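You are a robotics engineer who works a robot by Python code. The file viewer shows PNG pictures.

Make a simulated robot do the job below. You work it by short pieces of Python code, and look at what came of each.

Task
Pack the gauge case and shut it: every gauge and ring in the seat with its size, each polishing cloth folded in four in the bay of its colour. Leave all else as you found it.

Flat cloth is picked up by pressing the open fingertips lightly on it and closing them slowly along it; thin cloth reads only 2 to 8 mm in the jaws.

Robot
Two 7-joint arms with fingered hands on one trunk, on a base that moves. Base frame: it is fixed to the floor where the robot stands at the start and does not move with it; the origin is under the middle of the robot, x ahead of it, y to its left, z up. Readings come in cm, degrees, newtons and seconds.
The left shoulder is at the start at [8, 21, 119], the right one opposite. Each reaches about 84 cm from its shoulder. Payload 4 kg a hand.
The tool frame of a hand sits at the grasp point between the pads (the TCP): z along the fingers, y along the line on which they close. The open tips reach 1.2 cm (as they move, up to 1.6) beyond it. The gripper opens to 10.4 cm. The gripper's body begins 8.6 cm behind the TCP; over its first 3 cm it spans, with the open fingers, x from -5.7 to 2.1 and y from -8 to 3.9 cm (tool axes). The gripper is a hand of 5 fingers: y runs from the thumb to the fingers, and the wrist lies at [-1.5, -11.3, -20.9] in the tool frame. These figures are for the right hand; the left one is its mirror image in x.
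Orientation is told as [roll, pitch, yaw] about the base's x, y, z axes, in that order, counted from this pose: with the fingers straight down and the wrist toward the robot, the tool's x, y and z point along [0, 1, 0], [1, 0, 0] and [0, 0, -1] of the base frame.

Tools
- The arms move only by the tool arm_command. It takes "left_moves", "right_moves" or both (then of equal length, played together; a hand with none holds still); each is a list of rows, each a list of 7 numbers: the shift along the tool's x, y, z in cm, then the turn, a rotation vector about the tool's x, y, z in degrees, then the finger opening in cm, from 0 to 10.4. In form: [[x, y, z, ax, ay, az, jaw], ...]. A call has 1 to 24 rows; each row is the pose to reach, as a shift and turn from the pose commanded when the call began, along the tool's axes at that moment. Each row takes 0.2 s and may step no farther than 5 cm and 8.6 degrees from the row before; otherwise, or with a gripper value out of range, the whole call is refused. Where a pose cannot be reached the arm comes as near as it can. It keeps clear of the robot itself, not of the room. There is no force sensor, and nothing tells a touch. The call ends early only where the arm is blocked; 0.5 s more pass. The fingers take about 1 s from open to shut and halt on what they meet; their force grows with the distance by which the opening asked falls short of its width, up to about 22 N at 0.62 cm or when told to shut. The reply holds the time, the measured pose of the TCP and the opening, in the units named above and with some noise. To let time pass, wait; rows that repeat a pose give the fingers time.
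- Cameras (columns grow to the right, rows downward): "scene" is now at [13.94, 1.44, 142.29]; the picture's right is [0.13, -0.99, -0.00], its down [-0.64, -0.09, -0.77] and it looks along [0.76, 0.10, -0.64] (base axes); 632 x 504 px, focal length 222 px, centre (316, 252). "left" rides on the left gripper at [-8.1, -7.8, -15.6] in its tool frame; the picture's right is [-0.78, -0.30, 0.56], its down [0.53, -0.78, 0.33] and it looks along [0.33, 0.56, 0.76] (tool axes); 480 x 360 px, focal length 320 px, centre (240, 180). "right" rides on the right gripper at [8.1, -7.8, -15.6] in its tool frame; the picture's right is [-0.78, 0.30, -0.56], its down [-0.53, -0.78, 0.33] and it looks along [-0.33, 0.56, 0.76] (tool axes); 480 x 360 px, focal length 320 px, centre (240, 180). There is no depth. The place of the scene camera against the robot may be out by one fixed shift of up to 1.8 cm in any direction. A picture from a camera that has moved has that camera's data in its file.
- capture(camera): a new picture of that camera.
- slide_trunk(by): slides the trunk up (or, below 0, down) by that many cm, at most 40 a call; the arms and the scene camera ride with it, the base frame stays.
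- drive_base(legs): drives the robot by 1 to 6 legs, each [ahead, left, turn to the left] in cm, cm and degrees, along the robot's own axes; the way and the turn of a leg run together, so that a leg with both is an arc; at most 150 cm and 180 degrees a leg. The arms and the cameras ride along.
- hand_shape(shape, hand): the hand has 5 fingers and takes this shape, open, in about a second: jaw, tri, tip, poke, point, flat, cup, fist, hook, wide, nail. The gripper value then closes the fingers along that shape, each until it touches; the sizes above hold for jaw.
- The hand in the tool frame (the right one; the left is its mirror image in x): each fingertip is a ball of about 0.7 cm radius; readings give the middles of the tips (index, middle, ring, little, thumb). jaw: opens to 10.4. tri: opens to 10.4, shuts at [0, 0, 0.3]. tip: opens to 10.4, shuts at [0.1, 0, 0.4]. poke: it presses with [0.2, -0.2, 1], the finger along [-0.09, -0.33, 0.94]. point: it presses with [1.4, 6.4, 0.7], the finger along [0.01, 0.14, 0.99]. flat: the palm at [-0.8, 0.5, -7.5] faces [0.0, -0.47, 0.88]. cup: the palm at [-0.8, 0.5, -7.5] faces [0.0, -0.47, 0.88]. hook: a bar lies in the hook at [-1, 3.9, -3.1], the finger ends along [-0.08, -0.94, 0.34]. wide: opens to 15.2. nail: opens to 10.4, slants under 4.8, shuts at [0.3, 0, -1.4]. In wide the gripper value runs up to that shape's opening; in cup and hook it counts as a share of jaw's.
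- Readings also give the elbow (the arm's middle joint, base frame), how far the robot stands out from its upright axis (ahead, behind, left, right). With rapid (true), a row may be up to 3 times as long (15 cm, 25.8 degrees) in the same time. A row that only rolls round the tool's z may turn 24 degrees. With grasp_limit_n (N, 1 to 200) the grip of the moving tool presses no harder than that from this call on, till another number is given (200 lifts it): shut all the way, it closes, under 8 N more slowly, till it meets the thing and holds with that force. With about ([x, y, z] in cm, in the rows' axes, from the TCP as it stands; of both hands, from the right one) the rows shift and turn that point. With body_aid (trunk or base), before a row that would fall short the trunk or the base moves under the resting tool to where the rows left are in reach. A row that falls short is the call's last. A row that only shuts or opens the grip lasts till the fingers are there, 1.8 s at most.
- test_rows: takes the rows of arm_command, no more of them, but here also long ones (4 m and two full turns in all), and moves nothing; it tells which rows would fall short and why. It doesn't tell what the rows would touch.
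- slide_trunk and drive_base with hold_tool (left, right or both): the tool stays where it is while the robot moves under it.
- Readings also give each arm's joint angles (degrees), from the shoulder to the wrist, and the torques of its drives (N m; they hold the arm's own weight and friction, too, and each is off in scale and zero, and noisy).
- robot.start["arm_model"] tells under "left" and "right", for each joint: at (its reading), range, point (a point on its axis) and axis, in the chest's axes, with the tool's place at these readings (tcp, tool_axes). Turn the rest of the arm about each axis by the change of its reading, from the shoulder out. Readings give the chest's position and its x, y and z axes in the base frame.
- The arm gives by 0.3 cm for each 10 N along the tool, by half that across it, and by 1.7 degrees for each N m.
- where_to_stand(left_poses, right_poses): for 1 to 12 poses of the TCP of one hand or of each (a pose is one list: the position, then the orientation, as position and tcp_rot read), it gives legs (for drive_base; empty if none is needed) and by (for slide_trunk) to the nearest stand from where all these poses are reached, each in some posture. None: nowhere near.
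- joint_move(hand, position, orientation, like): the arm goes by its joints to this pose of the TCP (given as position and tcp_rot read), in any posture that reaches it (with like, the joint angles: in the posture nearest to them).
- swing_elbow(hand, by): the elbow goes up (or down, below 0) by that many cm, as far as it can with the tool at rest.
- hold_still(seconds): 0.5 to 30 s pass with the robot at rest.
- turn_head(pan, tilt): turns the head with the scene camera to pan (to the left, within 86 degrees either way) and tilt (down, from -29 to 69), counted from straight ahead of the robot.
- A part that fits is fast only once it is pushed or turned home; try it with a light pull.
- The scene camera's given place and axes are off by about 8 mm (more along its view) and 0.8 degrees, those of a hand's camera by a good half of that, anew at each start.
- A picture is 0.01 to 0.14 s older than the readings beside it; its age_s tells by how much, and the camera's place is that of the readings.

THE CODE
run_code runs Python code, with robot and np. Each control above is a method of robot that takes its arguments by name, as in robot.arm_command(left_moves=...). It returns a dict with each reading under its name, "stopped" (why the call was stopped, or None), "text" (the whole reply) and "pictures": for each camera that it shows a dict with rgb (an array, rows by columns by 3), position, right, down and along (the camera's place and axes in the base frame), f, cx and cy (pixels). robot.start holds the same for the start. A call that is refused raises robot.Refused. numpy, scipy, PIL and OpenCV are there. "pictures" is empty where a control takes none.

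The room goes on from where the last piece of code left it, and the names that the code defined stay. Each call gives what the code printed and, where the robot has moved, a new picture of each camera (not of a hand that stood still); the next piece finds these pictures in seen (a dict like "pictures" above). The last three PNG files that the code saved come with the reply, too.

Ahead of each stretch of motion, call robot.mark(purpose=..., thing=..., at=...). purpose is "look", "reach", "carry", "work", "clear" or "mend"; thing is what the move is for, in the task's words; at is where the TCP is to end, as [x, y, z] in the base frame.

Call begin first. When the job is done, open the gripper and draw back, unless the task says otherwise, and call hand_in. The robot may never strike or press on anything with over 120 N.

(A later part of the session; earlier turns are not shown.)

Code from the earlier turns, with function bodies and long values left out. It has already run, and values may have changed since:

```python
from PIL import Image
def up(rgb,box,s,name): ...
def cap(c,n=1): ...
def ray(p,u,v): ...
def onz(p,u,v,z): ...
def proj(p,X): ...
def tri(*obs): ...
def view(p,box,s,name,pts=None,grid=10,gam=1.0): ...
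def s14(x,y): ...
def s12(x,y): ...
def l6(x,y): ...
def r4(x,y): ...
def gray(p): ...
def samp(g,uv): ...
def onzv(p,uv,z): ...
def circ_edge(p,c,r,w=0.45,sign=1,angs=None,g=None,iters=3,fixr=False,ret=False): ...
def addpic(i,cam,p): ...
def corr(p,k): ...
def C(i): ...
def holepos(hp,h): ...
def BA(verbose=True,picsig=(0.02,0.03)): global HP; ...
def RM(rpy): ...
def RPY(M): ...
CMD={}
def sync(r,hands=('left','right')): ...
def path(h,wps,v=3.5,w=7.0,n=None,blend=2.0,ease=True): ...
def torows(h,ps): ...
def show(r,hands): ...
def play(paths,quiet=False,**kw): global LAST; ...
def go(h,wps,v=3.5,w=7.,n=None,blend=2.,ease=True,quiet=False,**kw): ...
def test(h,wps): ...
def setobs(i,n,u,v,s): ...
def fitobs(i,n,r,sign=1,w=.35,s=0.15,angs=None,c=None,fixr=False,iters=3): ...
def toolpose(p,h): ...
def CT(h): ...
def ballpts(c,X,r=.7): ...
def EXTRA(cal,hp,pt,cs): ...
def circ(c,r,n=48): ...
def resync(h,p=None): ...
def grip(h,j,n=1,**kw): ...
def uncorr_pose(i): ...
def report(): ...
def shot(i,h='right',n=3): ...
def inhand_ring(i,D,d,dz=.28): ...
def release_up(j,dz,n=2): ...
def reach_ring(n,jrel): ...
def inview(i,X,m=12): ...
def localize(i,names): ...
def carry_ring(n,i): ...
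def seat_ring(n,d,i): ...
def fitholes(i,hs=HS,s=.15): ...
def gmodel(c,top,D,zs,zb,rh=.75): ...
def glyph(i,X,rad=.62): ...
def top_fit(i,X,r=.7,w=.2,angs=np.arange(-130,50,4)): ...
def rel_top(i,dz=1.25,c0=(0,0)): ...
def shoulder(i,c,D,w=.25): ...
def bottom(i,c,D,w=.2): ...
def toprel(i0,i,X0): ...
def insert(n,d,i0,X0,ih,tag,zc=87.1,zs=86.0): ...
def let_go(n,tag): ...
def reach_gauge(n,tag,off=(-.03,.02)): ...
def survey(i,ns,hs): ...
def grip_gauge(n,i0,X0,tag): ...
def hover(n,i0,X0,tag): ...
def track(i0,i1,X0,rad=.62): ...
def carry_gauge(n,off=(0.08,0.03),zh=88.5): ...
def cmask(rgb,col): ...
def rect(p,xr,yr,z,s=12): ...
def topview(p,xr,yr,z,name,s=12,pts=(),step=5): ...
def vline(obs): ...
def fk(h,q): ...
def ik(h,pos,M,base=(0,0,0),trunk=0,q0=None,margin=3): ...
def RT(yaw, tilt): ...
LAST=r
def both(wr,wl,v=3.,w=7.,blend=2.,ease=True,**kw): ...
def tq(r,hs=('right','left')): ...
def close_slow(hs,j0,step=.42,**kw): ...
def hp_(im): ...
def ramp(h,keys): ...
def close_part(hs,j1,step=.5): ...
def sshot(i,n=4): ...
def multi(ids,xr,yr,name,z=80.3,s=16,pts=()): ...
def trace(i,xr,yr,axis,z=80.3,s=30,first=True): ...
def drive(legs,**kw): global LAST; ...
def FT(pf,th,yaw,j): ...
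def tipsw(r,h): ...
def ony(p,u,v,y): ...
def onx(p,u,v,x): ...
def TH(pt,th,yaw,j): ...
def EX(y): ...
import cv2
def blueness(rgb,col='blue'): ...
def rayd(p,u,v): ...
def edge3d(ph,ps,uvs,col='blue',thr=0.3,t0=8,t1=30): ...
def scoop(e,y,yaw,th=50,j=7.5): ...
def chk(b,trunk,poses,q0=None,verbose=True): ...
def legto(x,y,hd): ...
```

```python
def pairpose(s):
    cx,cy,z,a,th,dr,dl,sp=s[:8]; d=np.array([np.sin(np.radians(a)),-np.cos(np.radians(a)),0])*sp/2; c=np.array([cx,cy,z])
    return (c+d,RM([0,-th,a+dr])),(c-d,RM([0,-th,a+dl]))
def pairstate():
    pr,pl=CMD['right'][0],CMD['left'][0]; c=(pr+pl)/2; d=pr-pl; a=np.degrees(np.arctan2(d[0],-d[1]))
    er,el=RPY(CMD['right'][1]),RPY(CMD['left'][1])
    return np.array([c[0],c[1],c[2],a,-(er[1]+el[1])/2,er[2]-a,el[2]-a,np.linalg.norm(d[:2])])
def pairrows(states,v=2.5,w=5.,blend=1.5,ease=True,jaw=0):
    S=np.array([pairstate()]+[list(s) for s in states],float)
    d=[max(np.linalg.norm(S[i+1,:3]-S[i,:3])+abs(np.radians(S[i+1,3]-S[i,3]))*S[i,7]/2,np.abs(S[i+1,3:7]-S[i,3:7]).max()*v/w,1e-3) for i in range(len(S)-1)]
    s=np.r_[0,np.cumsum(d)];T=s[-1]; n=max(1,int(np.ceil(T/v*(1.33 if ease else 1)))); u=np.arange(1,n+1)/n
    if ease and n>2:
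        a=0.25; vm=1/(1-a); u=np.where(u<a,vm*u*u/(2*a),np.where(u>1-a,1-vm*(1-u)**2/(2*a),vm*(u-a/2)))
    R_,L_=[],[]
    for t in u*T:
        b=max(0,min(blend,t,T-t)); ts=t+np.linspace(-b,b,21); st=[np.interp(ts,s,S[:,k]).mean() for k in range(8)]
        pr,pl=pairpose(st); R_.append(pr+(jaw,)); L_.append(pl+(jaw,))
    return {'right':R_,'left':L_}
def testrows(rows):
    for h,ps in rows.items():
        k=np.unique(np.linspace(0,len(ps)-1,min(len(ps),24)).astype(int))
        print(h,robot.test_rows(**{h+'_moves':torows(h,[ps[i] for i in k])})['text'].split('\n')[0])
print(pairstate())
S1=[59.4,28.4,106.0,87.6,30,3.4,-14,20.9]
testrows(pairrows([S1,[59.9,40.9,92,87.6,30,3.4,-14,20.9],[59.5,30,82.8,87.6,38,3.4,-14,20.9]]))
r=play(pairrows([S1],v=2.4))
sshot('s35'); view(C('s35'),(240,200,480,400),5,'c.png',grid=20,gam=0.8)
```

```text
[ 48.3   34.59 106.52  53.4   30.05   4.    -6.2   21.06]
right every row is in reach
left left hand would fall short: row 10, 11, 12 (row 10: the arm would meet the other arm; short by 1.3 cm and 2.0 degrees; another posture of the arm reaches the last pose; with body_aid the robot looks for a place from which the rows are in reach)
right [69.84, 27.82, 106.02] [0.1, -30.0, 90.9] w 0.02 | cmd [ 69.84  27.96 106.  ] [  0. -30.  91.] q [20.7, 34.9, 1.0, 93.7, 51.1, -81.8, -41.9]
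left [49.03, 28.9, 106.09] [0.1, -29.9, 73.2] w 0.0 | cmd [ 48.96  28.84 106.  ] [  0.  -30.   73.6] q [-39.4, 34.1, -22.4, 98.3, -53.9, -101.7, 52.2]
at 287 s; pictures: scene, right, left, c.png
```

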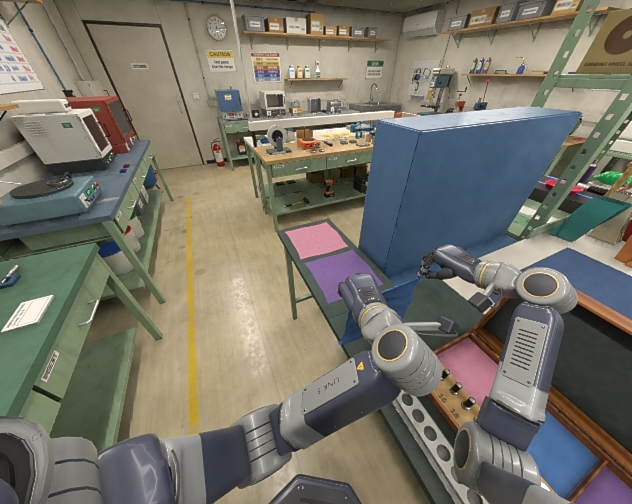

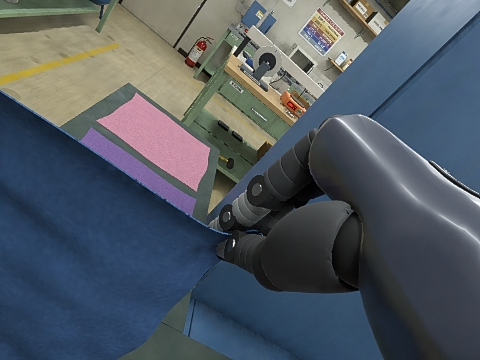

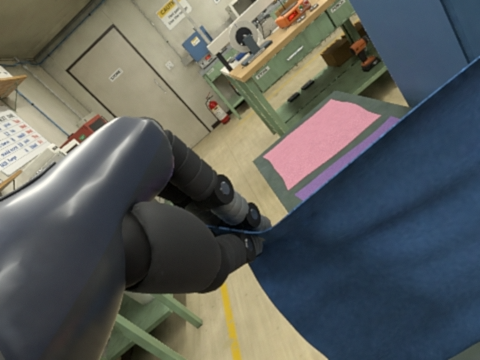

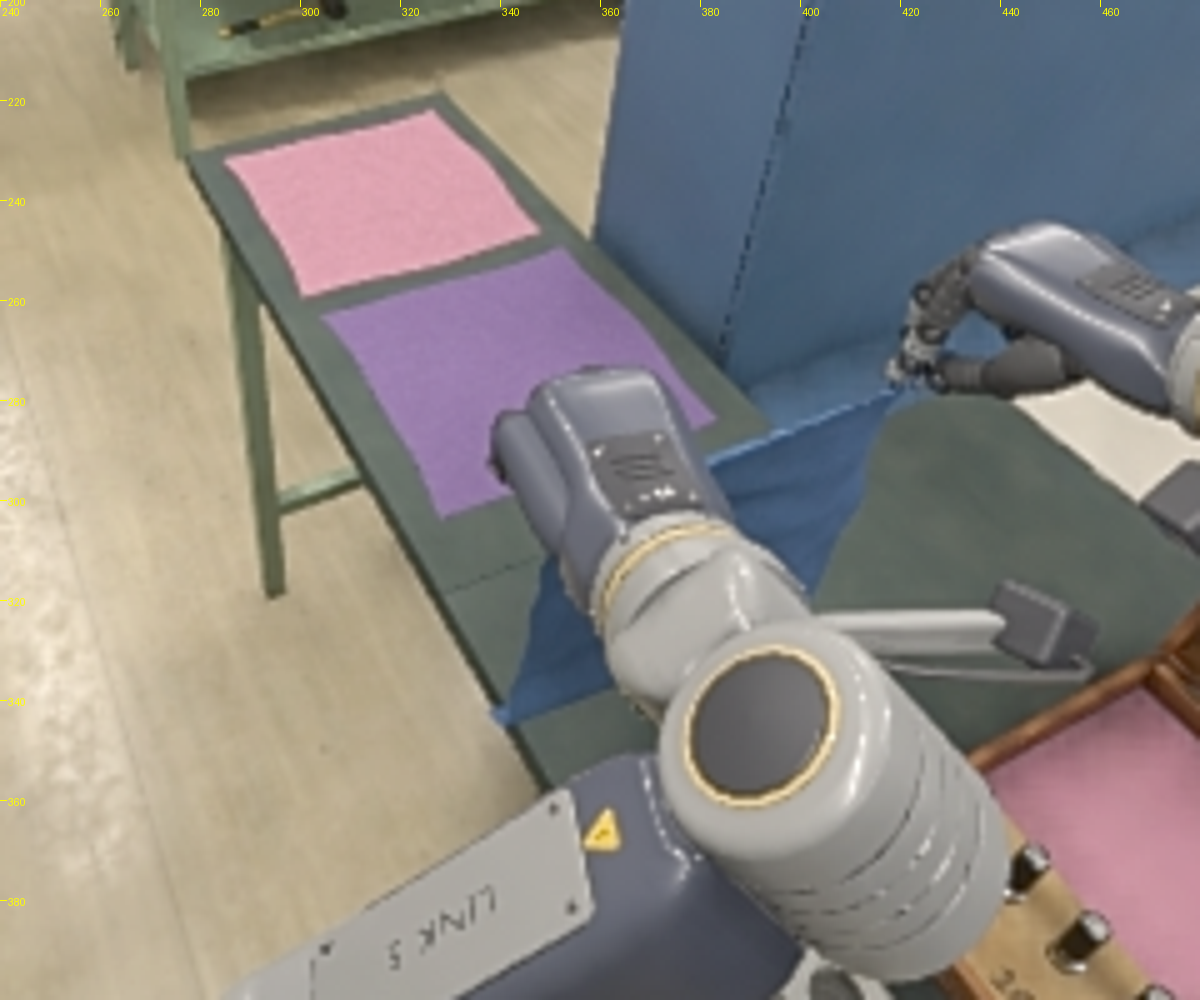

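```python
sshot('s36',8); view(C('s36'),(320,300,380,360),16,'c.png',grid=10,gam=0.8)
view(C('s34'),(280,300,380,350),14,'a.png',grid=10,gam=0.7)
for y in(27,28,29,30,31,32): print(ony(C('s36'),341,345,y).round(1),ony(C('s36'),338,342,y).round(1),ony(C('s36'),360,338,y).round(1))
```

```text
[45.1 27.  92. ] [44.  27.  94.5] [51.4 27.  90.5]
[45.9 28.  89.7] [44.8 28.  92.2] [52.5 28.  88. ]
[46.7 29.  87.3] [45.5 29.  90. ] [53.6 29.  85.6]
[47.6 30.  85. ] [46.3 30.  87.7] [54.7 30.  83.2]
[48.4 31.  82.6] [47.1 31.  85.5] [55.8 31.  80.8]
[49.2 32.  80.3] [47.9 32.  83.2] [56.9 32.  78.4]
at 287 s; pictures: c.png, a.png
```

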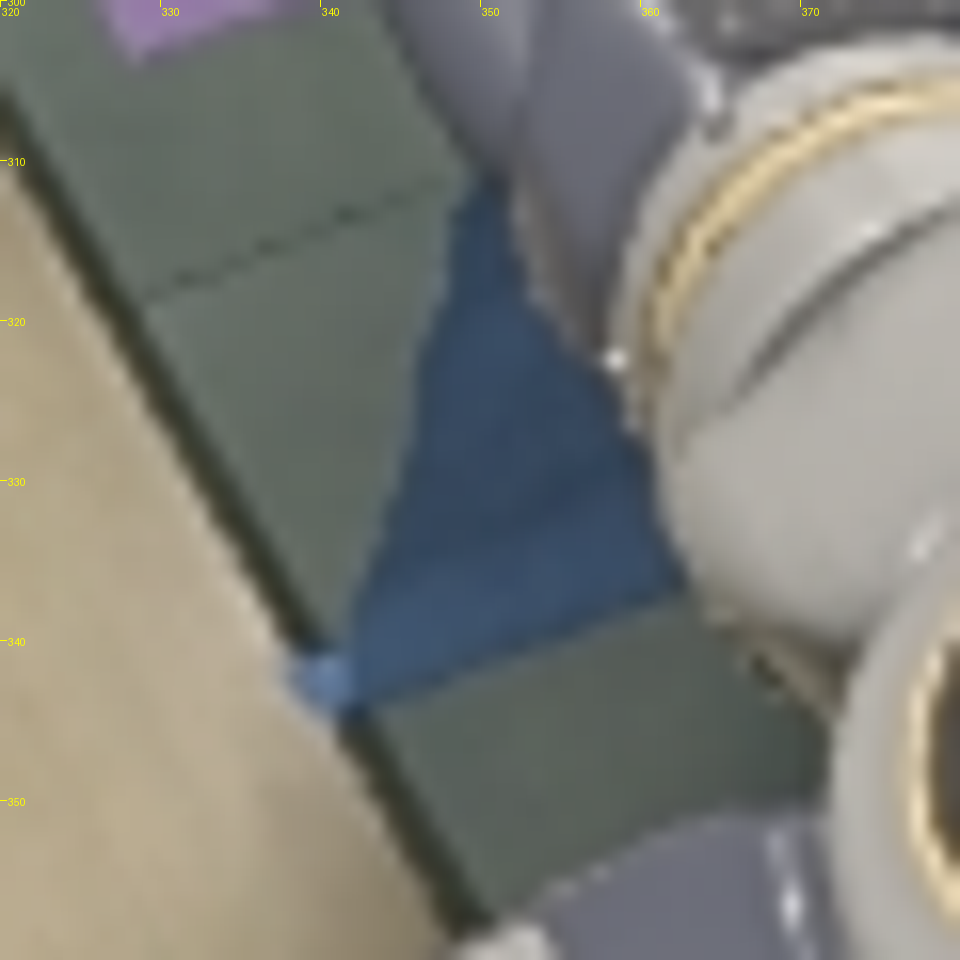

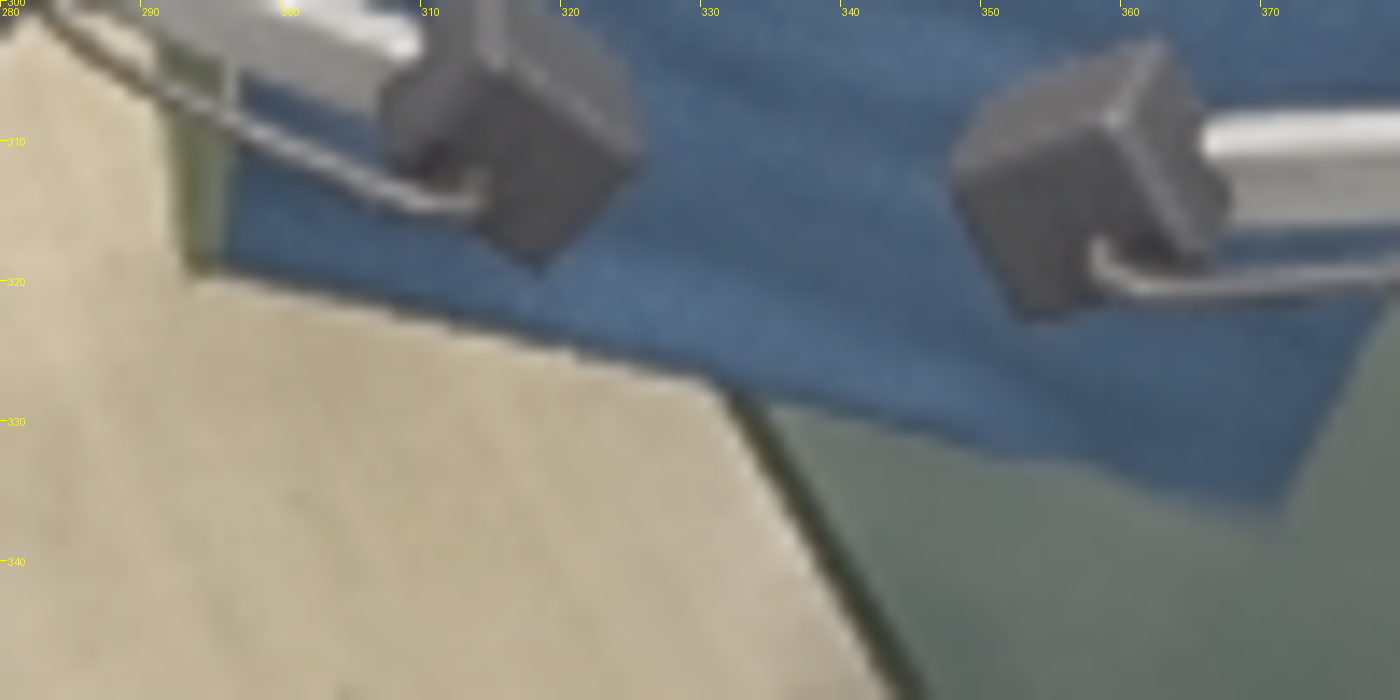

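```python
robot.mark(purpose='mend',thing='blue polishing cloth',at=[69.9,29,106])
s=pairstate(); rows={'right':[],'left':[]}
for dy,dz in((5,1),(0,0),(7,1),(0,0),(7,1),(2,0),(1,0),(1,0),(1,0),(1,0),(1,0),(1,0)):
    t=s.copy(); t[1]+=dy; t[2]+=dz; pr,pl=pairpose(t); rows['right'].append(pr+(0,)); rows['left'].append(pl+(0,))
r=play(rows,rapid=True)
sshot('s37',6); view(C('s37'),(300,260,440,380),8,'c.png',grid=10,gam=0.8)
```

```text
right [69.89, 29.05, 105.87] [0.1, -30.0, 90.9] w 0.02 | cmd [ 69.84  28.96 106.  ] [  0. -30.  91.] q [19.7, 35.7, 0.5, 92.2, 50.4, -80.3, -41.6]
left [48.95, 29.88, 105.9] [0.0, -30.1, 73.6] w 0.0 | cmd [ 48.96  29.84 106.  ] [  0.  -30.   73.6] q [-38.5, 33.7, -21.4, 98.4, -53.6, -100.3, 51.7]
at 290 s; pictures: scene, right, left, c.png
```

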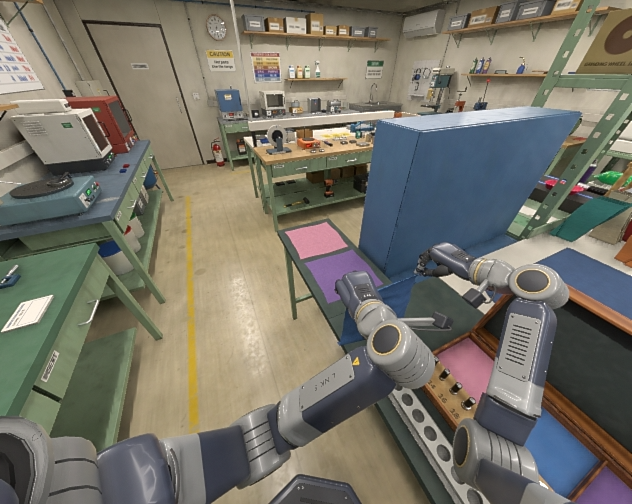

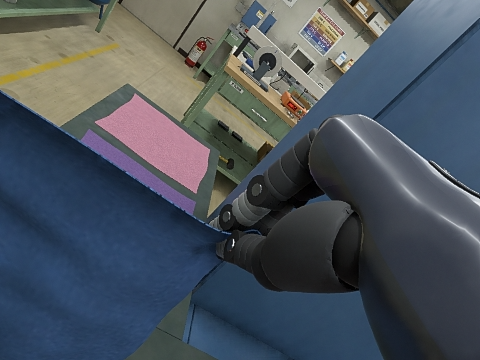

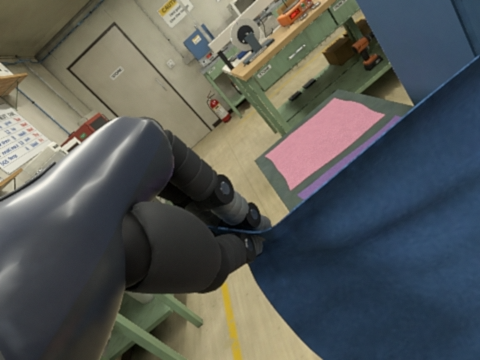

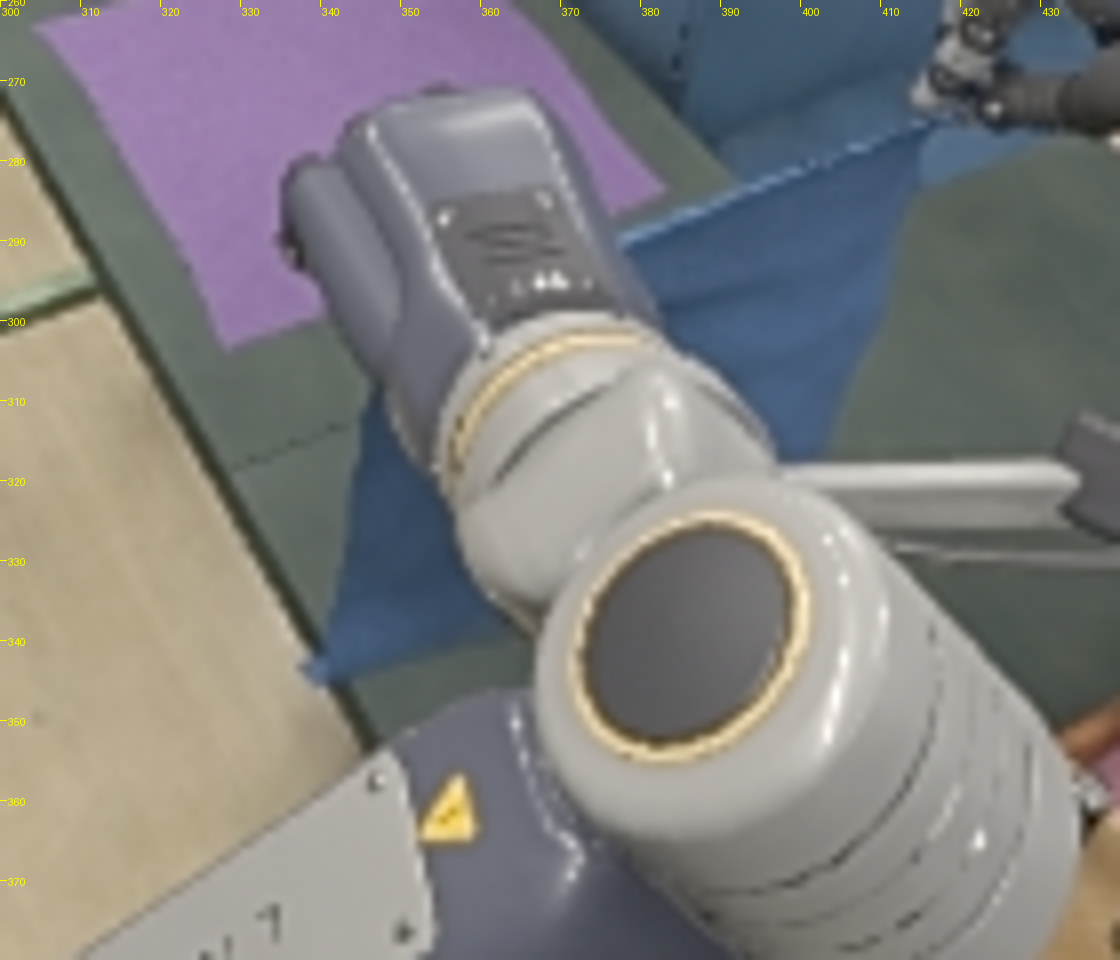

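```python
def enh(i,box,s=4):
    rgb=C(i)['rgb'].astype(float); g=rgb[box[1]:box[3],box[0]:box[2]]
    m=cv2.GaussianBlur(g,(0,0),12); o=np.clip((g-m)*2.5+m*1.1,0,255).astype(np.uint8)
    return np.array(Image.fromarray(o).resize(((box[2]-box[0])*s,(box[3]-box[1])*s),Image.BICUBIC))
Image.fromarray(np.hstack([enh('l63',(150,0,390,200)),enh('l61',(150,0,390,200))])).save('a.png')
Image.fromarray(np.hstack([enh('l67',(200,60,440,260)),enh('l57',(200,0,440,200))])).save('b.png')
Image.fromarray(np.hstack([enh('l54',(220,140,480,360),3),enh('l56',(220,140,480,360),3)])).save('c.png')
```

```text
at 290 s; pictures: a.png, b.png, c.png
```

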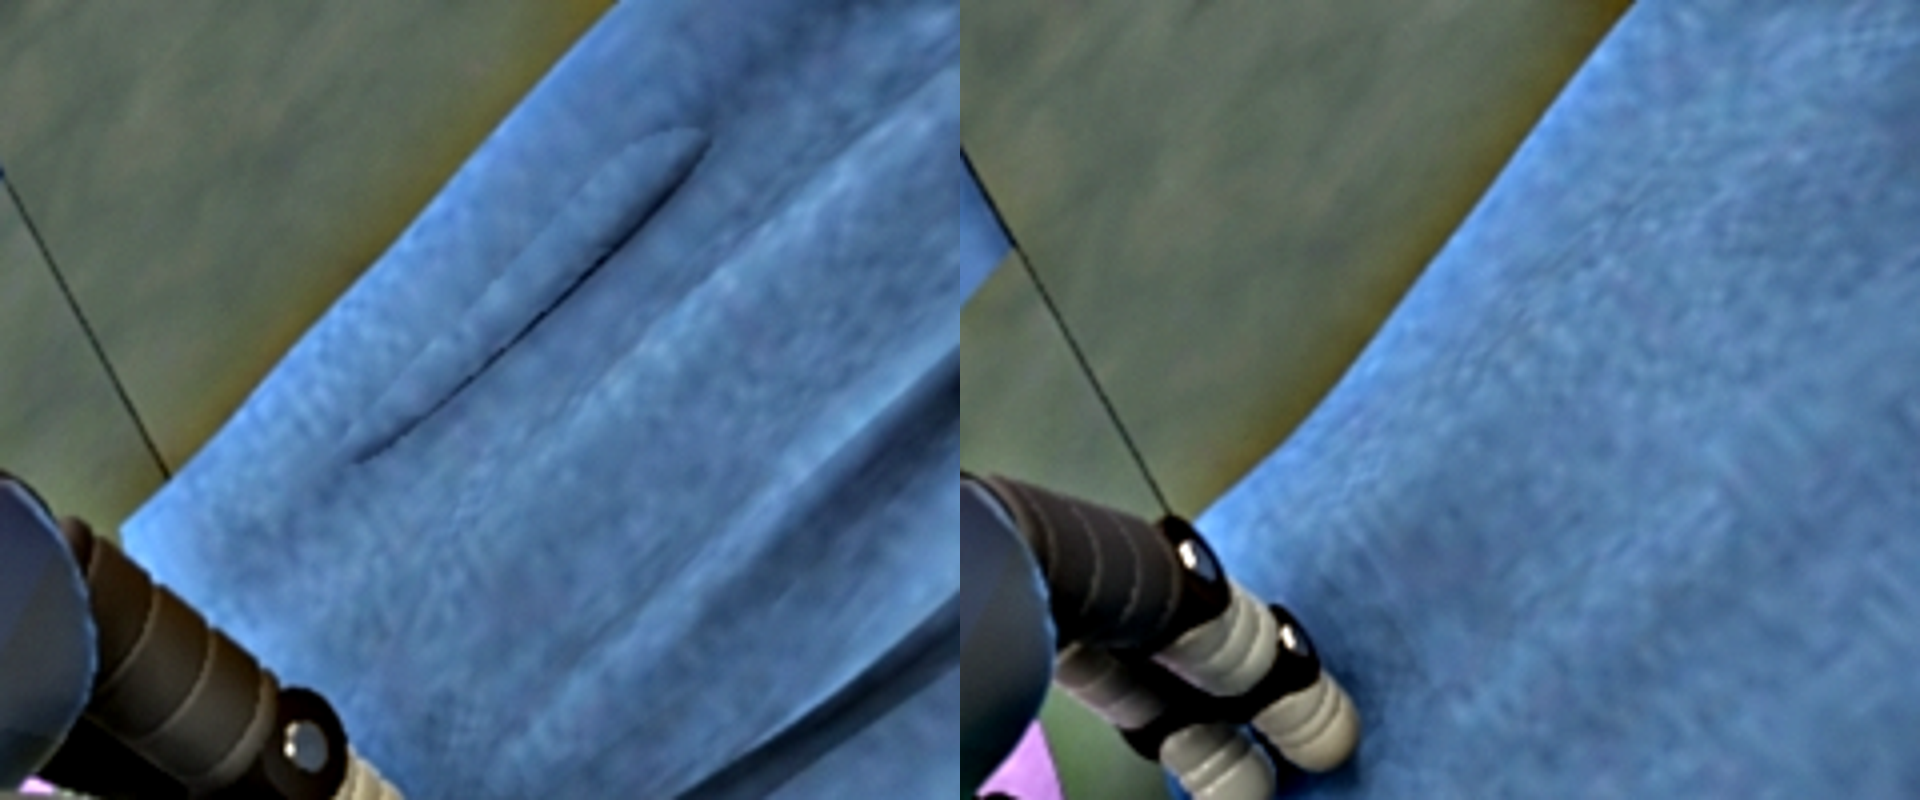

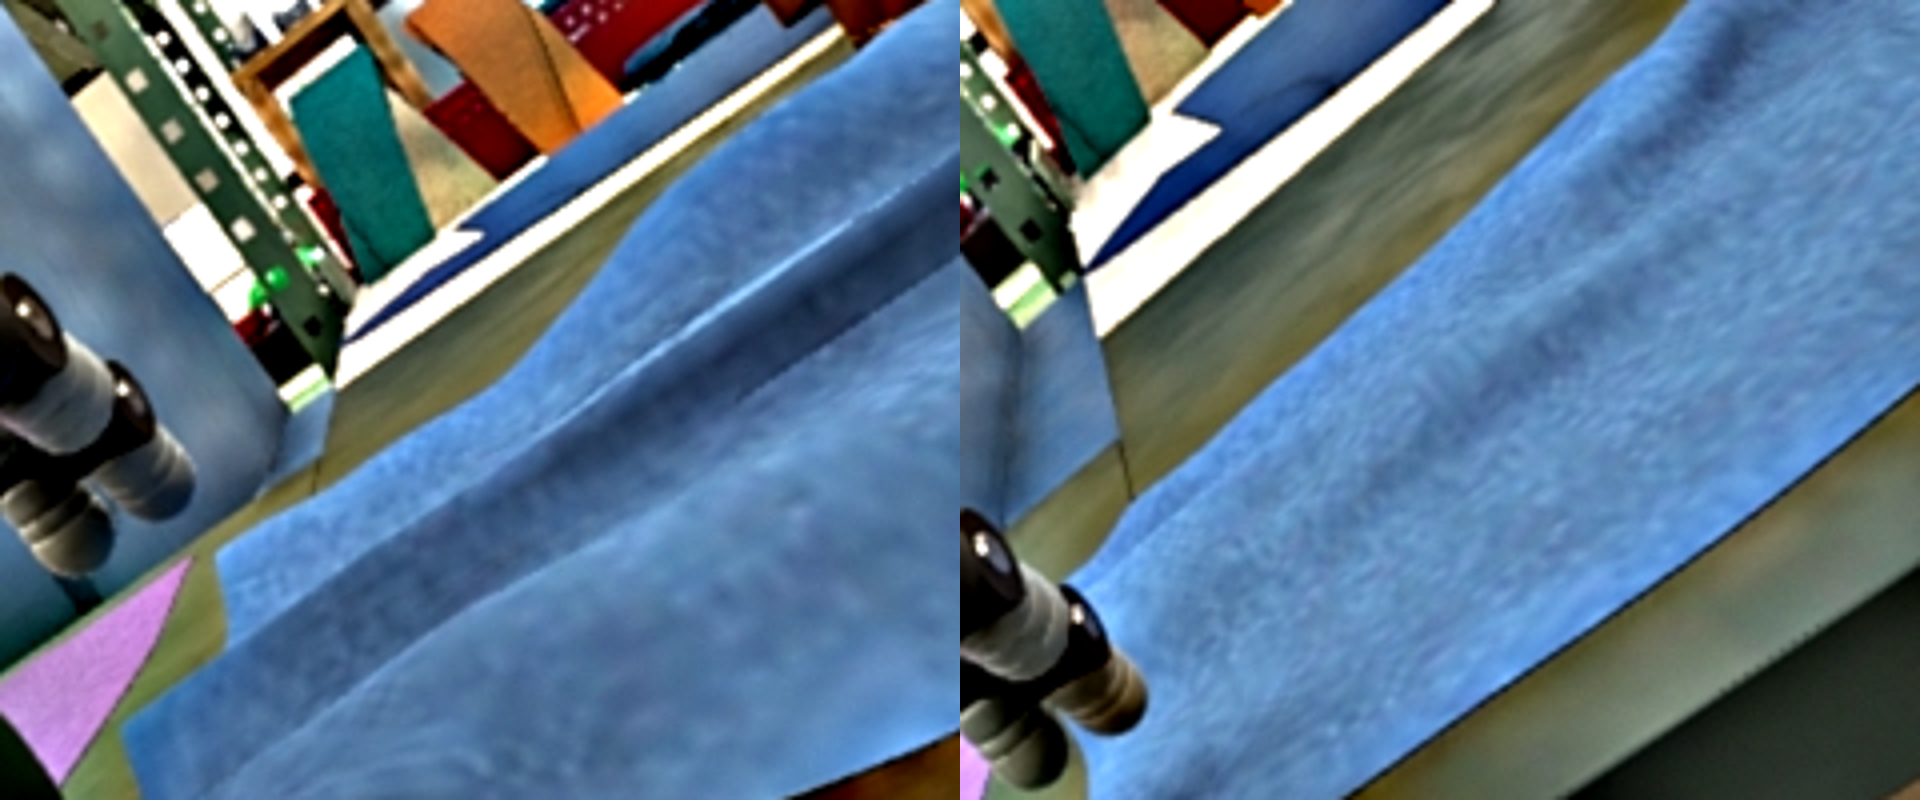

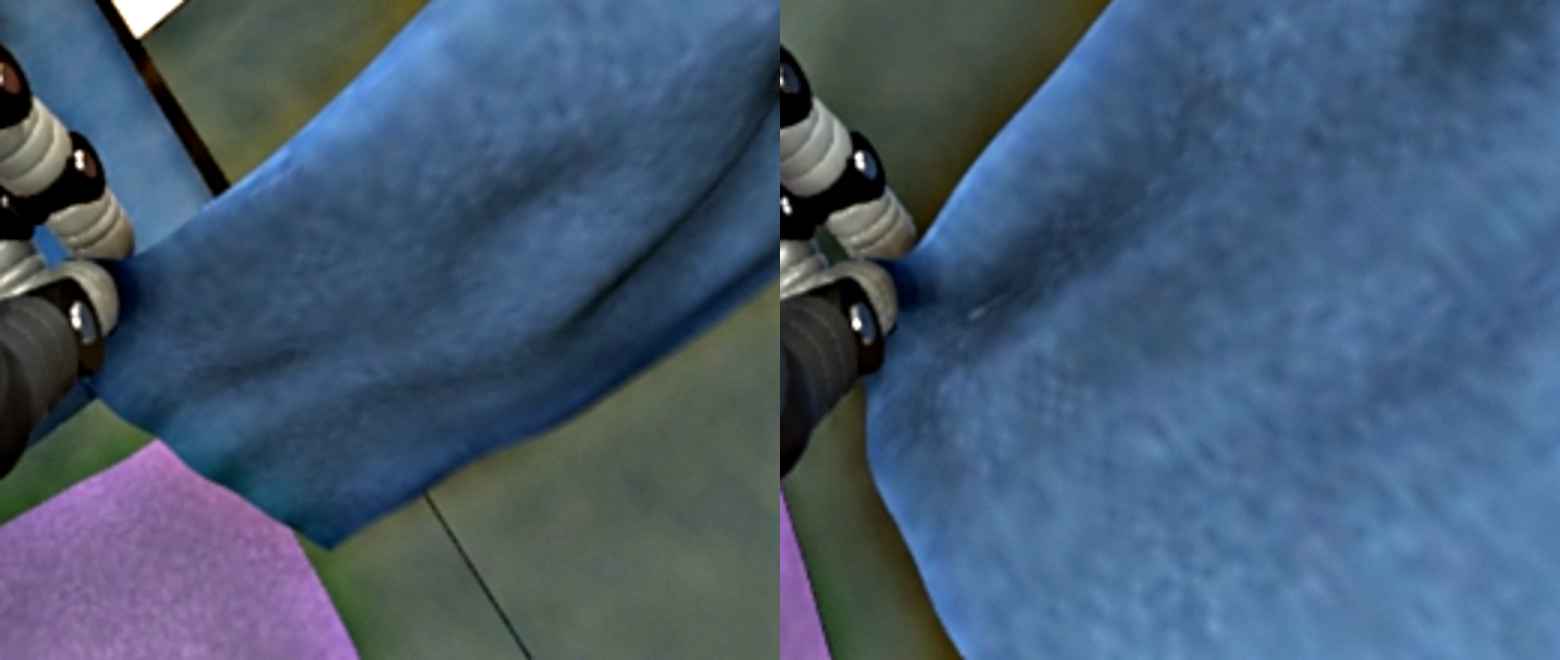

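```python
sshot('s38',8); 
p=C('s38'); pts=[proj(p,np.array(q))[:2] for q in [(47.2,29.9,z) for z in(106,100,95,90,86,83)]+[(x,29.9-(x-47.2)*.042,83) for x in(52,57,62,67,71.7)]+[(71.7,28.9,z) for z in(90,95,100,106)]]
view(p,(300,260,440,380),8,'c.png',grid=10,gam=0.8,pts=pts)
Image.fromarray((255*(np.hstack([cap('left',3)['rgb'],cap('right',3)['rgb']])/255.)**0.6).astype(np.uint8)).resize((1920,720),Image.BICUBIC).save('b.png')
```

```text
at 294 s; pictures: c.png, b.png
```

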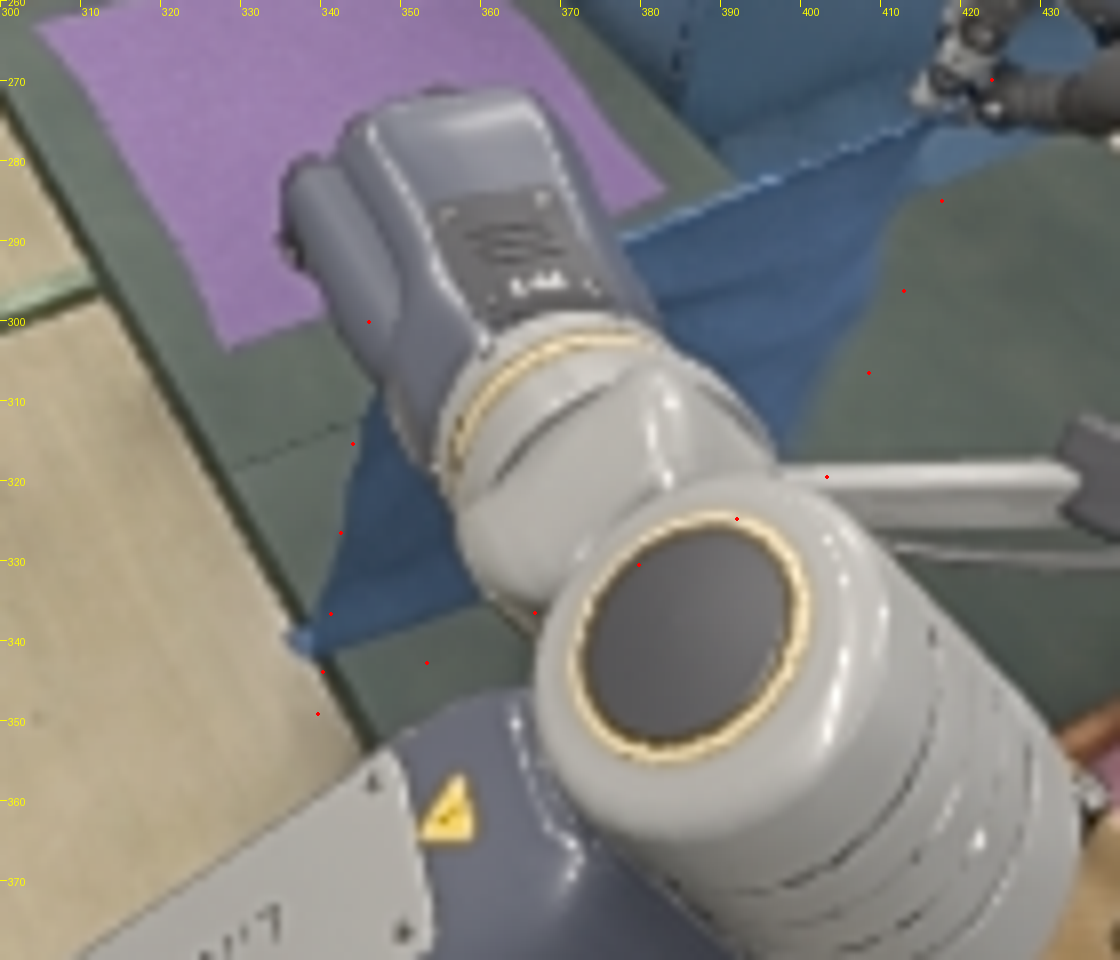

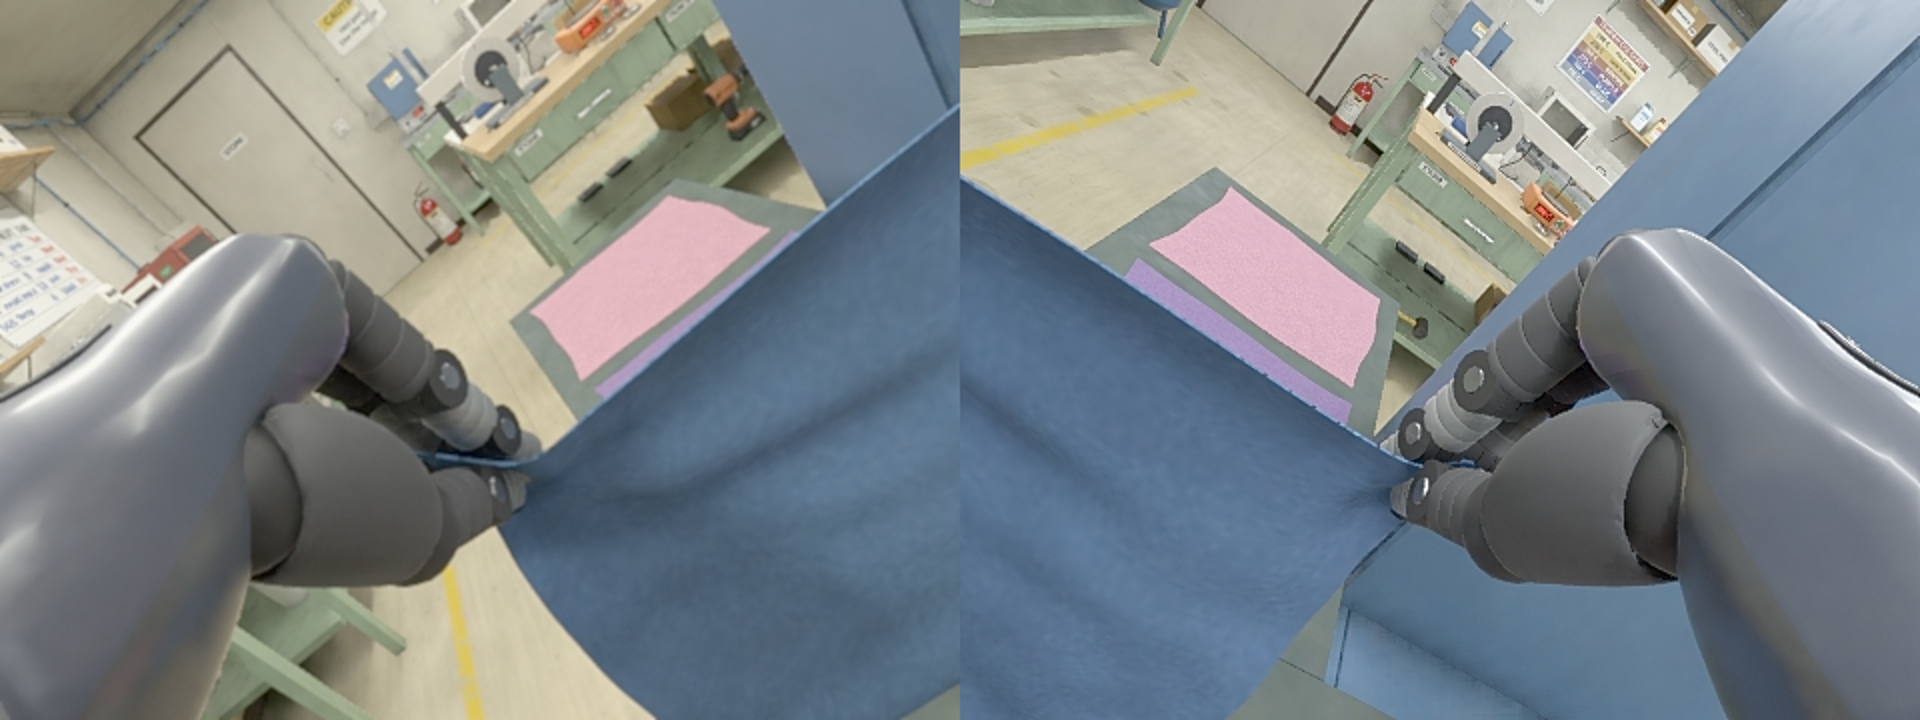

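```python
robot.mark(purpose='work',thing='blue polishing cloth',at=[70,31,84])
def PS(y,z,th,x0=59.3,sp=20.9): return [x0+0.042*(y-27),y,z,87.6,th,3.4,-14,sp]
r=play(pairrows([PS(27.0,104.3,30),PS(29.3,100.2,28),PS(40.5,89.5,25)],v=1.9,blend=1.5))
shot('r70','right'); shot('l70','left'); sshot('s39')
multi(('s39','r70','l70'),(42,78),(20,50),'a.png',s=16)
```

```text
right [70.35, 40.03, 89.43] [0.1, -25.3, 91.1] w 0.02 | cmd [70.31 40.06 89.5 ] [  0. -25.  91.] q [9.3, 38.4, -2.3, 56.3, 51.3, -52.7, -59.2]
left [49.48, 41.03, 89.47] [0.2, -25.1, 73.6] w 0.0 | cmd [49.43 40.94 89.5 ] [  0.  -25.   73.6] q [-25.3, 23.7, -15.8, 78.7, -48.1, -69.9, 64.2]
r70 cam-cmd [ 0.08 -0.02 -0.02] read-cmd [ 0.04 -0.03 -0.07] [  0.07 -25.44  91.12]
l70 cam-cmd [ 0.21  0.   -0.06] read-cmd [ 0.05  0.09 -0.03] [  0.24 -25.31  73.65]
at 298 s; pictures: scene, right, left, a.png
```

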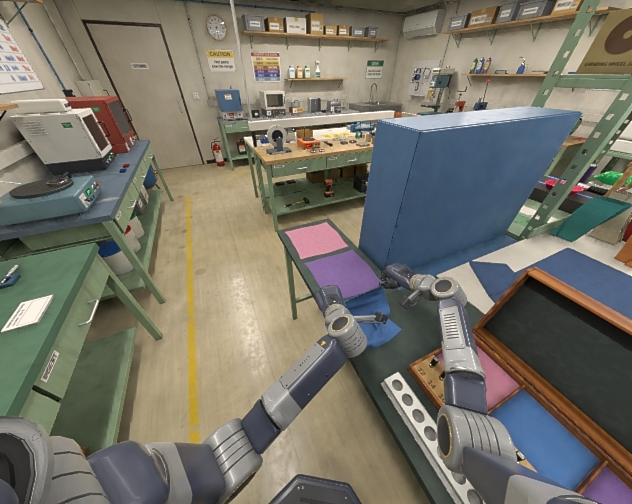

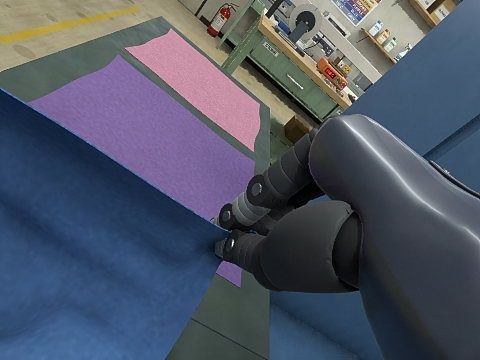

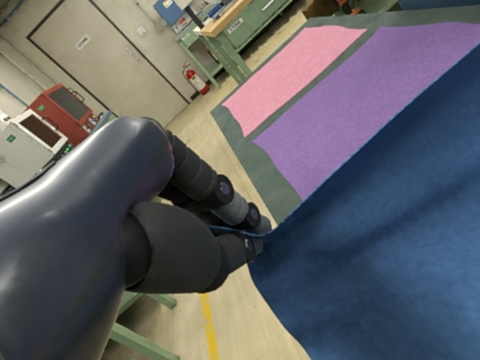

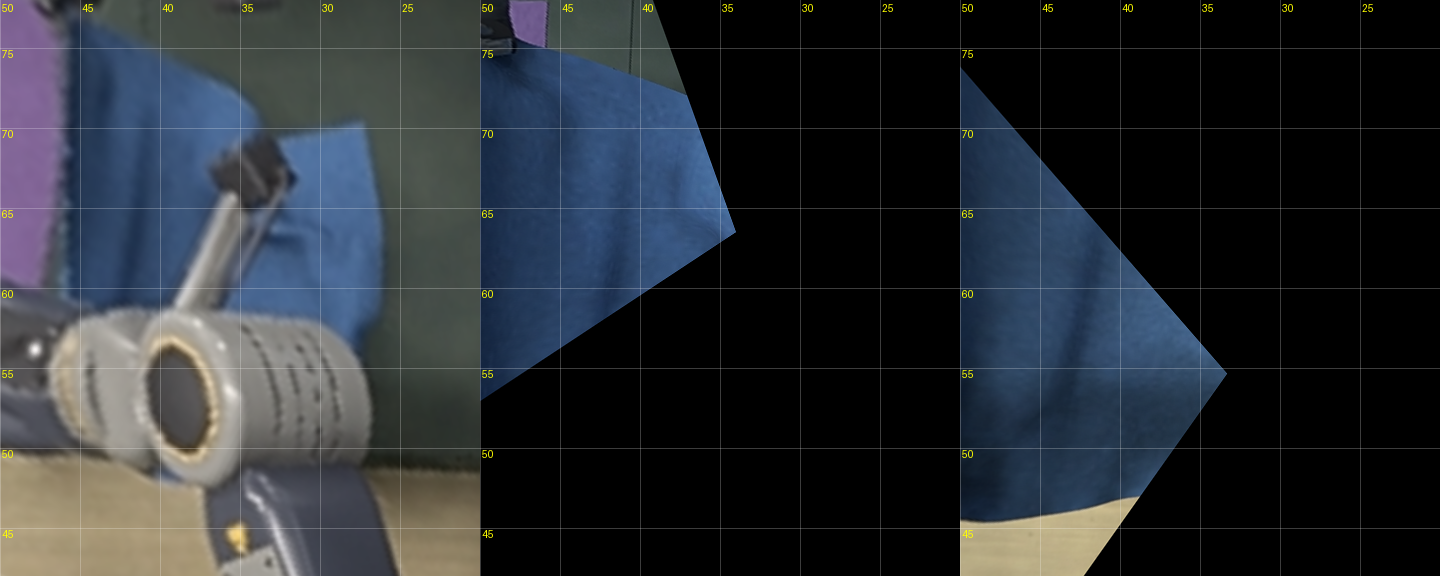

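```python
sshot('s40',10); view(C('s40'),(330,270,420,360),11,'c.png',grid=10,gam=0.8)
Image.fromarray((255*(np.hstack([C('l70')['rgb'],C('r70')['rgb']])/255.)**0.6).astype(np.uint8)).resize((1920,720),Image.BICUBIC).save('b.png')
```

```text
at 298 s; pictures: c.png, b.png
```

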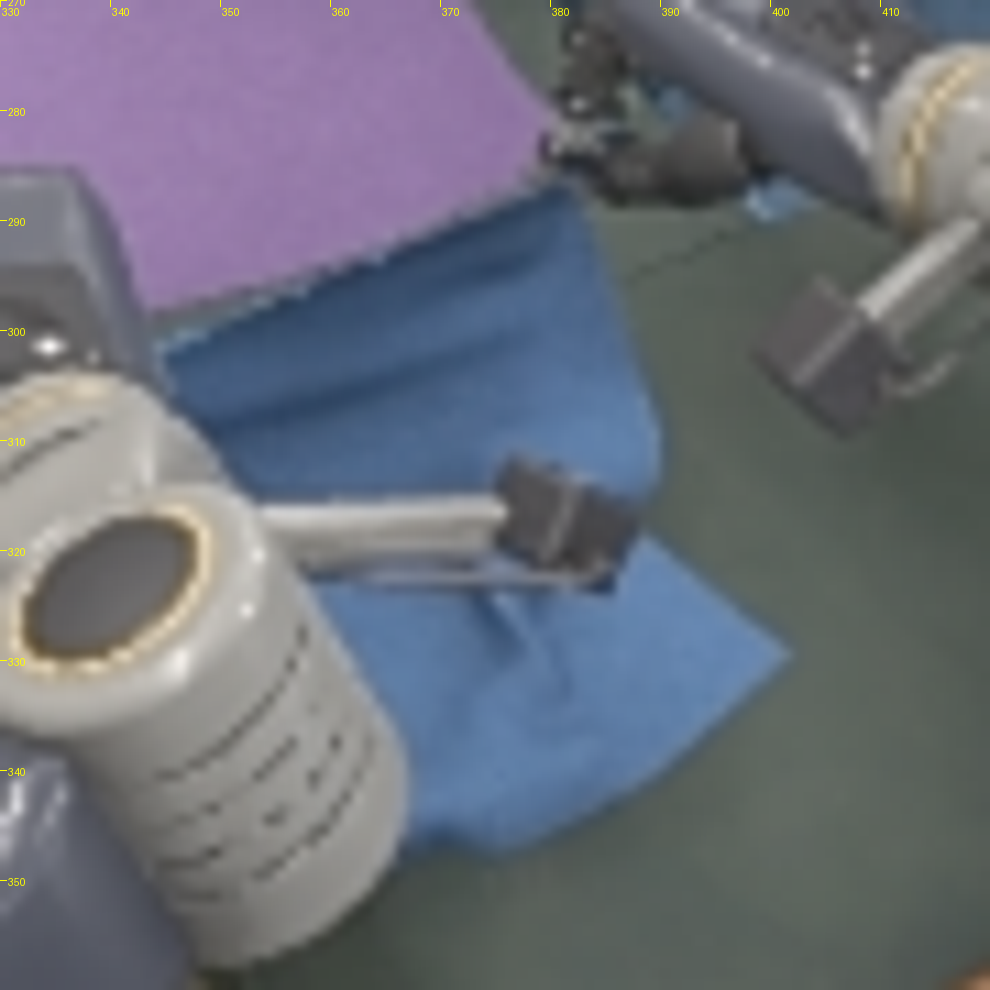

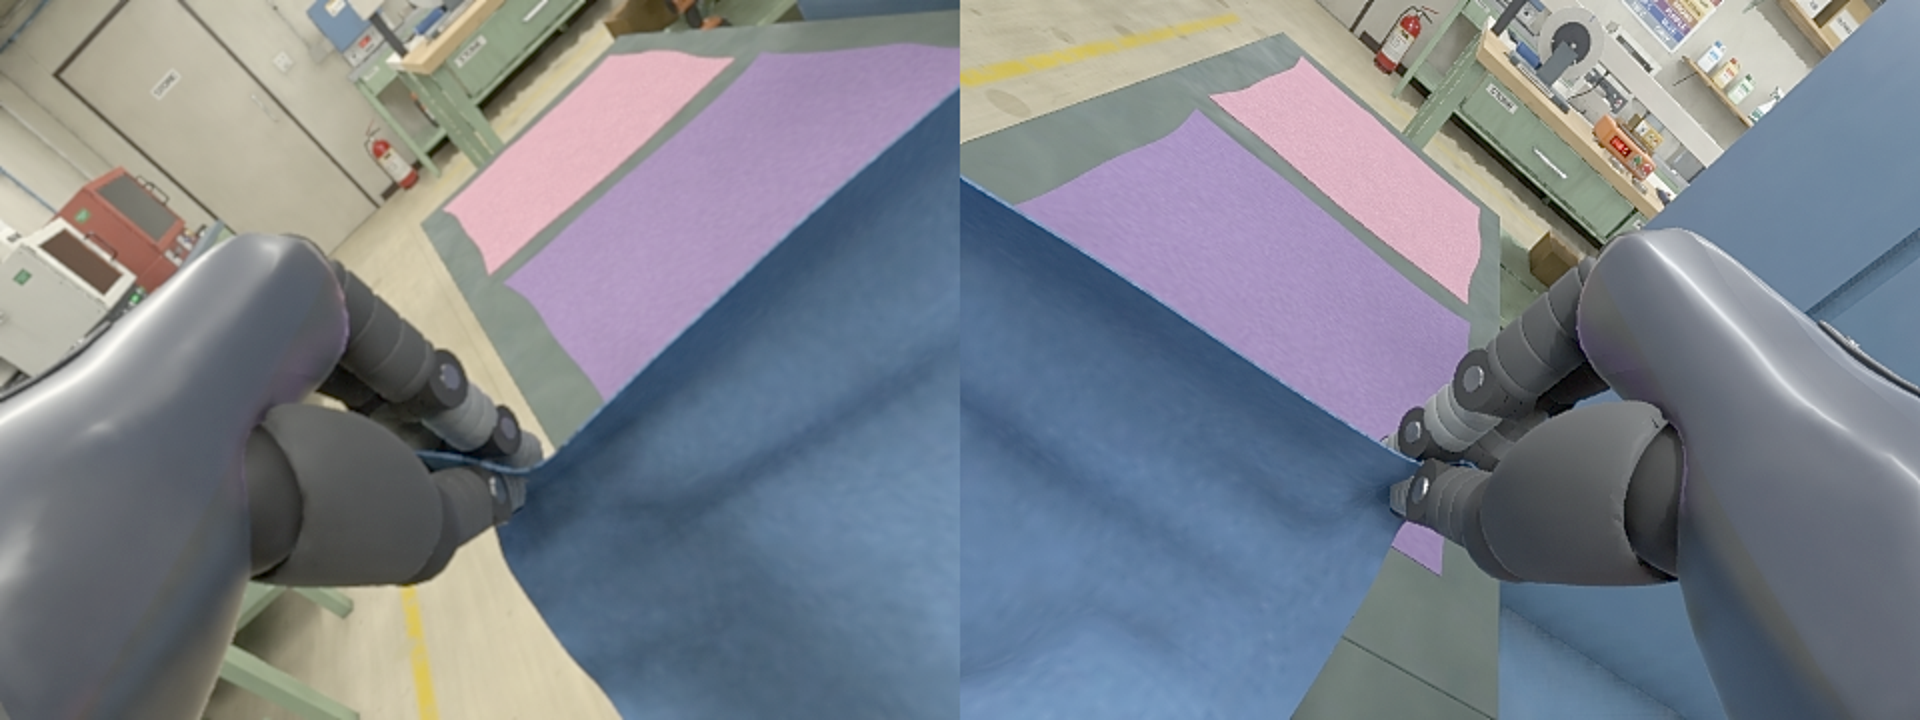

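```python
r=play(pairrows([PS(46.5,90.8,25)],v=1.6))
shot('r71','right'); shot('l71','left'); sshot('s41',8)
view(C('s41'),(310,260,420,360),10,'c.png',grid=10,gam=0.8)
multi(('s41',),(42,78),(20,50),'a.png',s=20)
```

```text
right [70.61, 46.0, 90.83] [0.1, -25.3, 91.1] w 0.02 | cmd [70.56 46.06 90.8 ] [  0. -25.  91.] q [4.7, 49.4, -2.4, 40.8, 52.1, -46.5, -60.2]
left [49.78, 46.87, 90.84] [0.2, -25.1, 73.6] w 0.0 | cmd [49.68 46.94 90.8 ] [  0.  -25.   73.6] q [-20.2, 29.0, -13.2, 73.9, -44.1, -64.0, 58.4]
r71 cam-cmd [ 0.11  0.   -0.07] read-cmd [ 0.05 -0.06  0.03] [ -0.13 -25.33  91.27]
l71 cam-cmd [0.15 0.07 0.06] read-cmd [ 0.1  -0.07  0.04] [  0.31 -25.13  73.69]
at 300 s; pictures: scene, right, left, c.png, a.png
```

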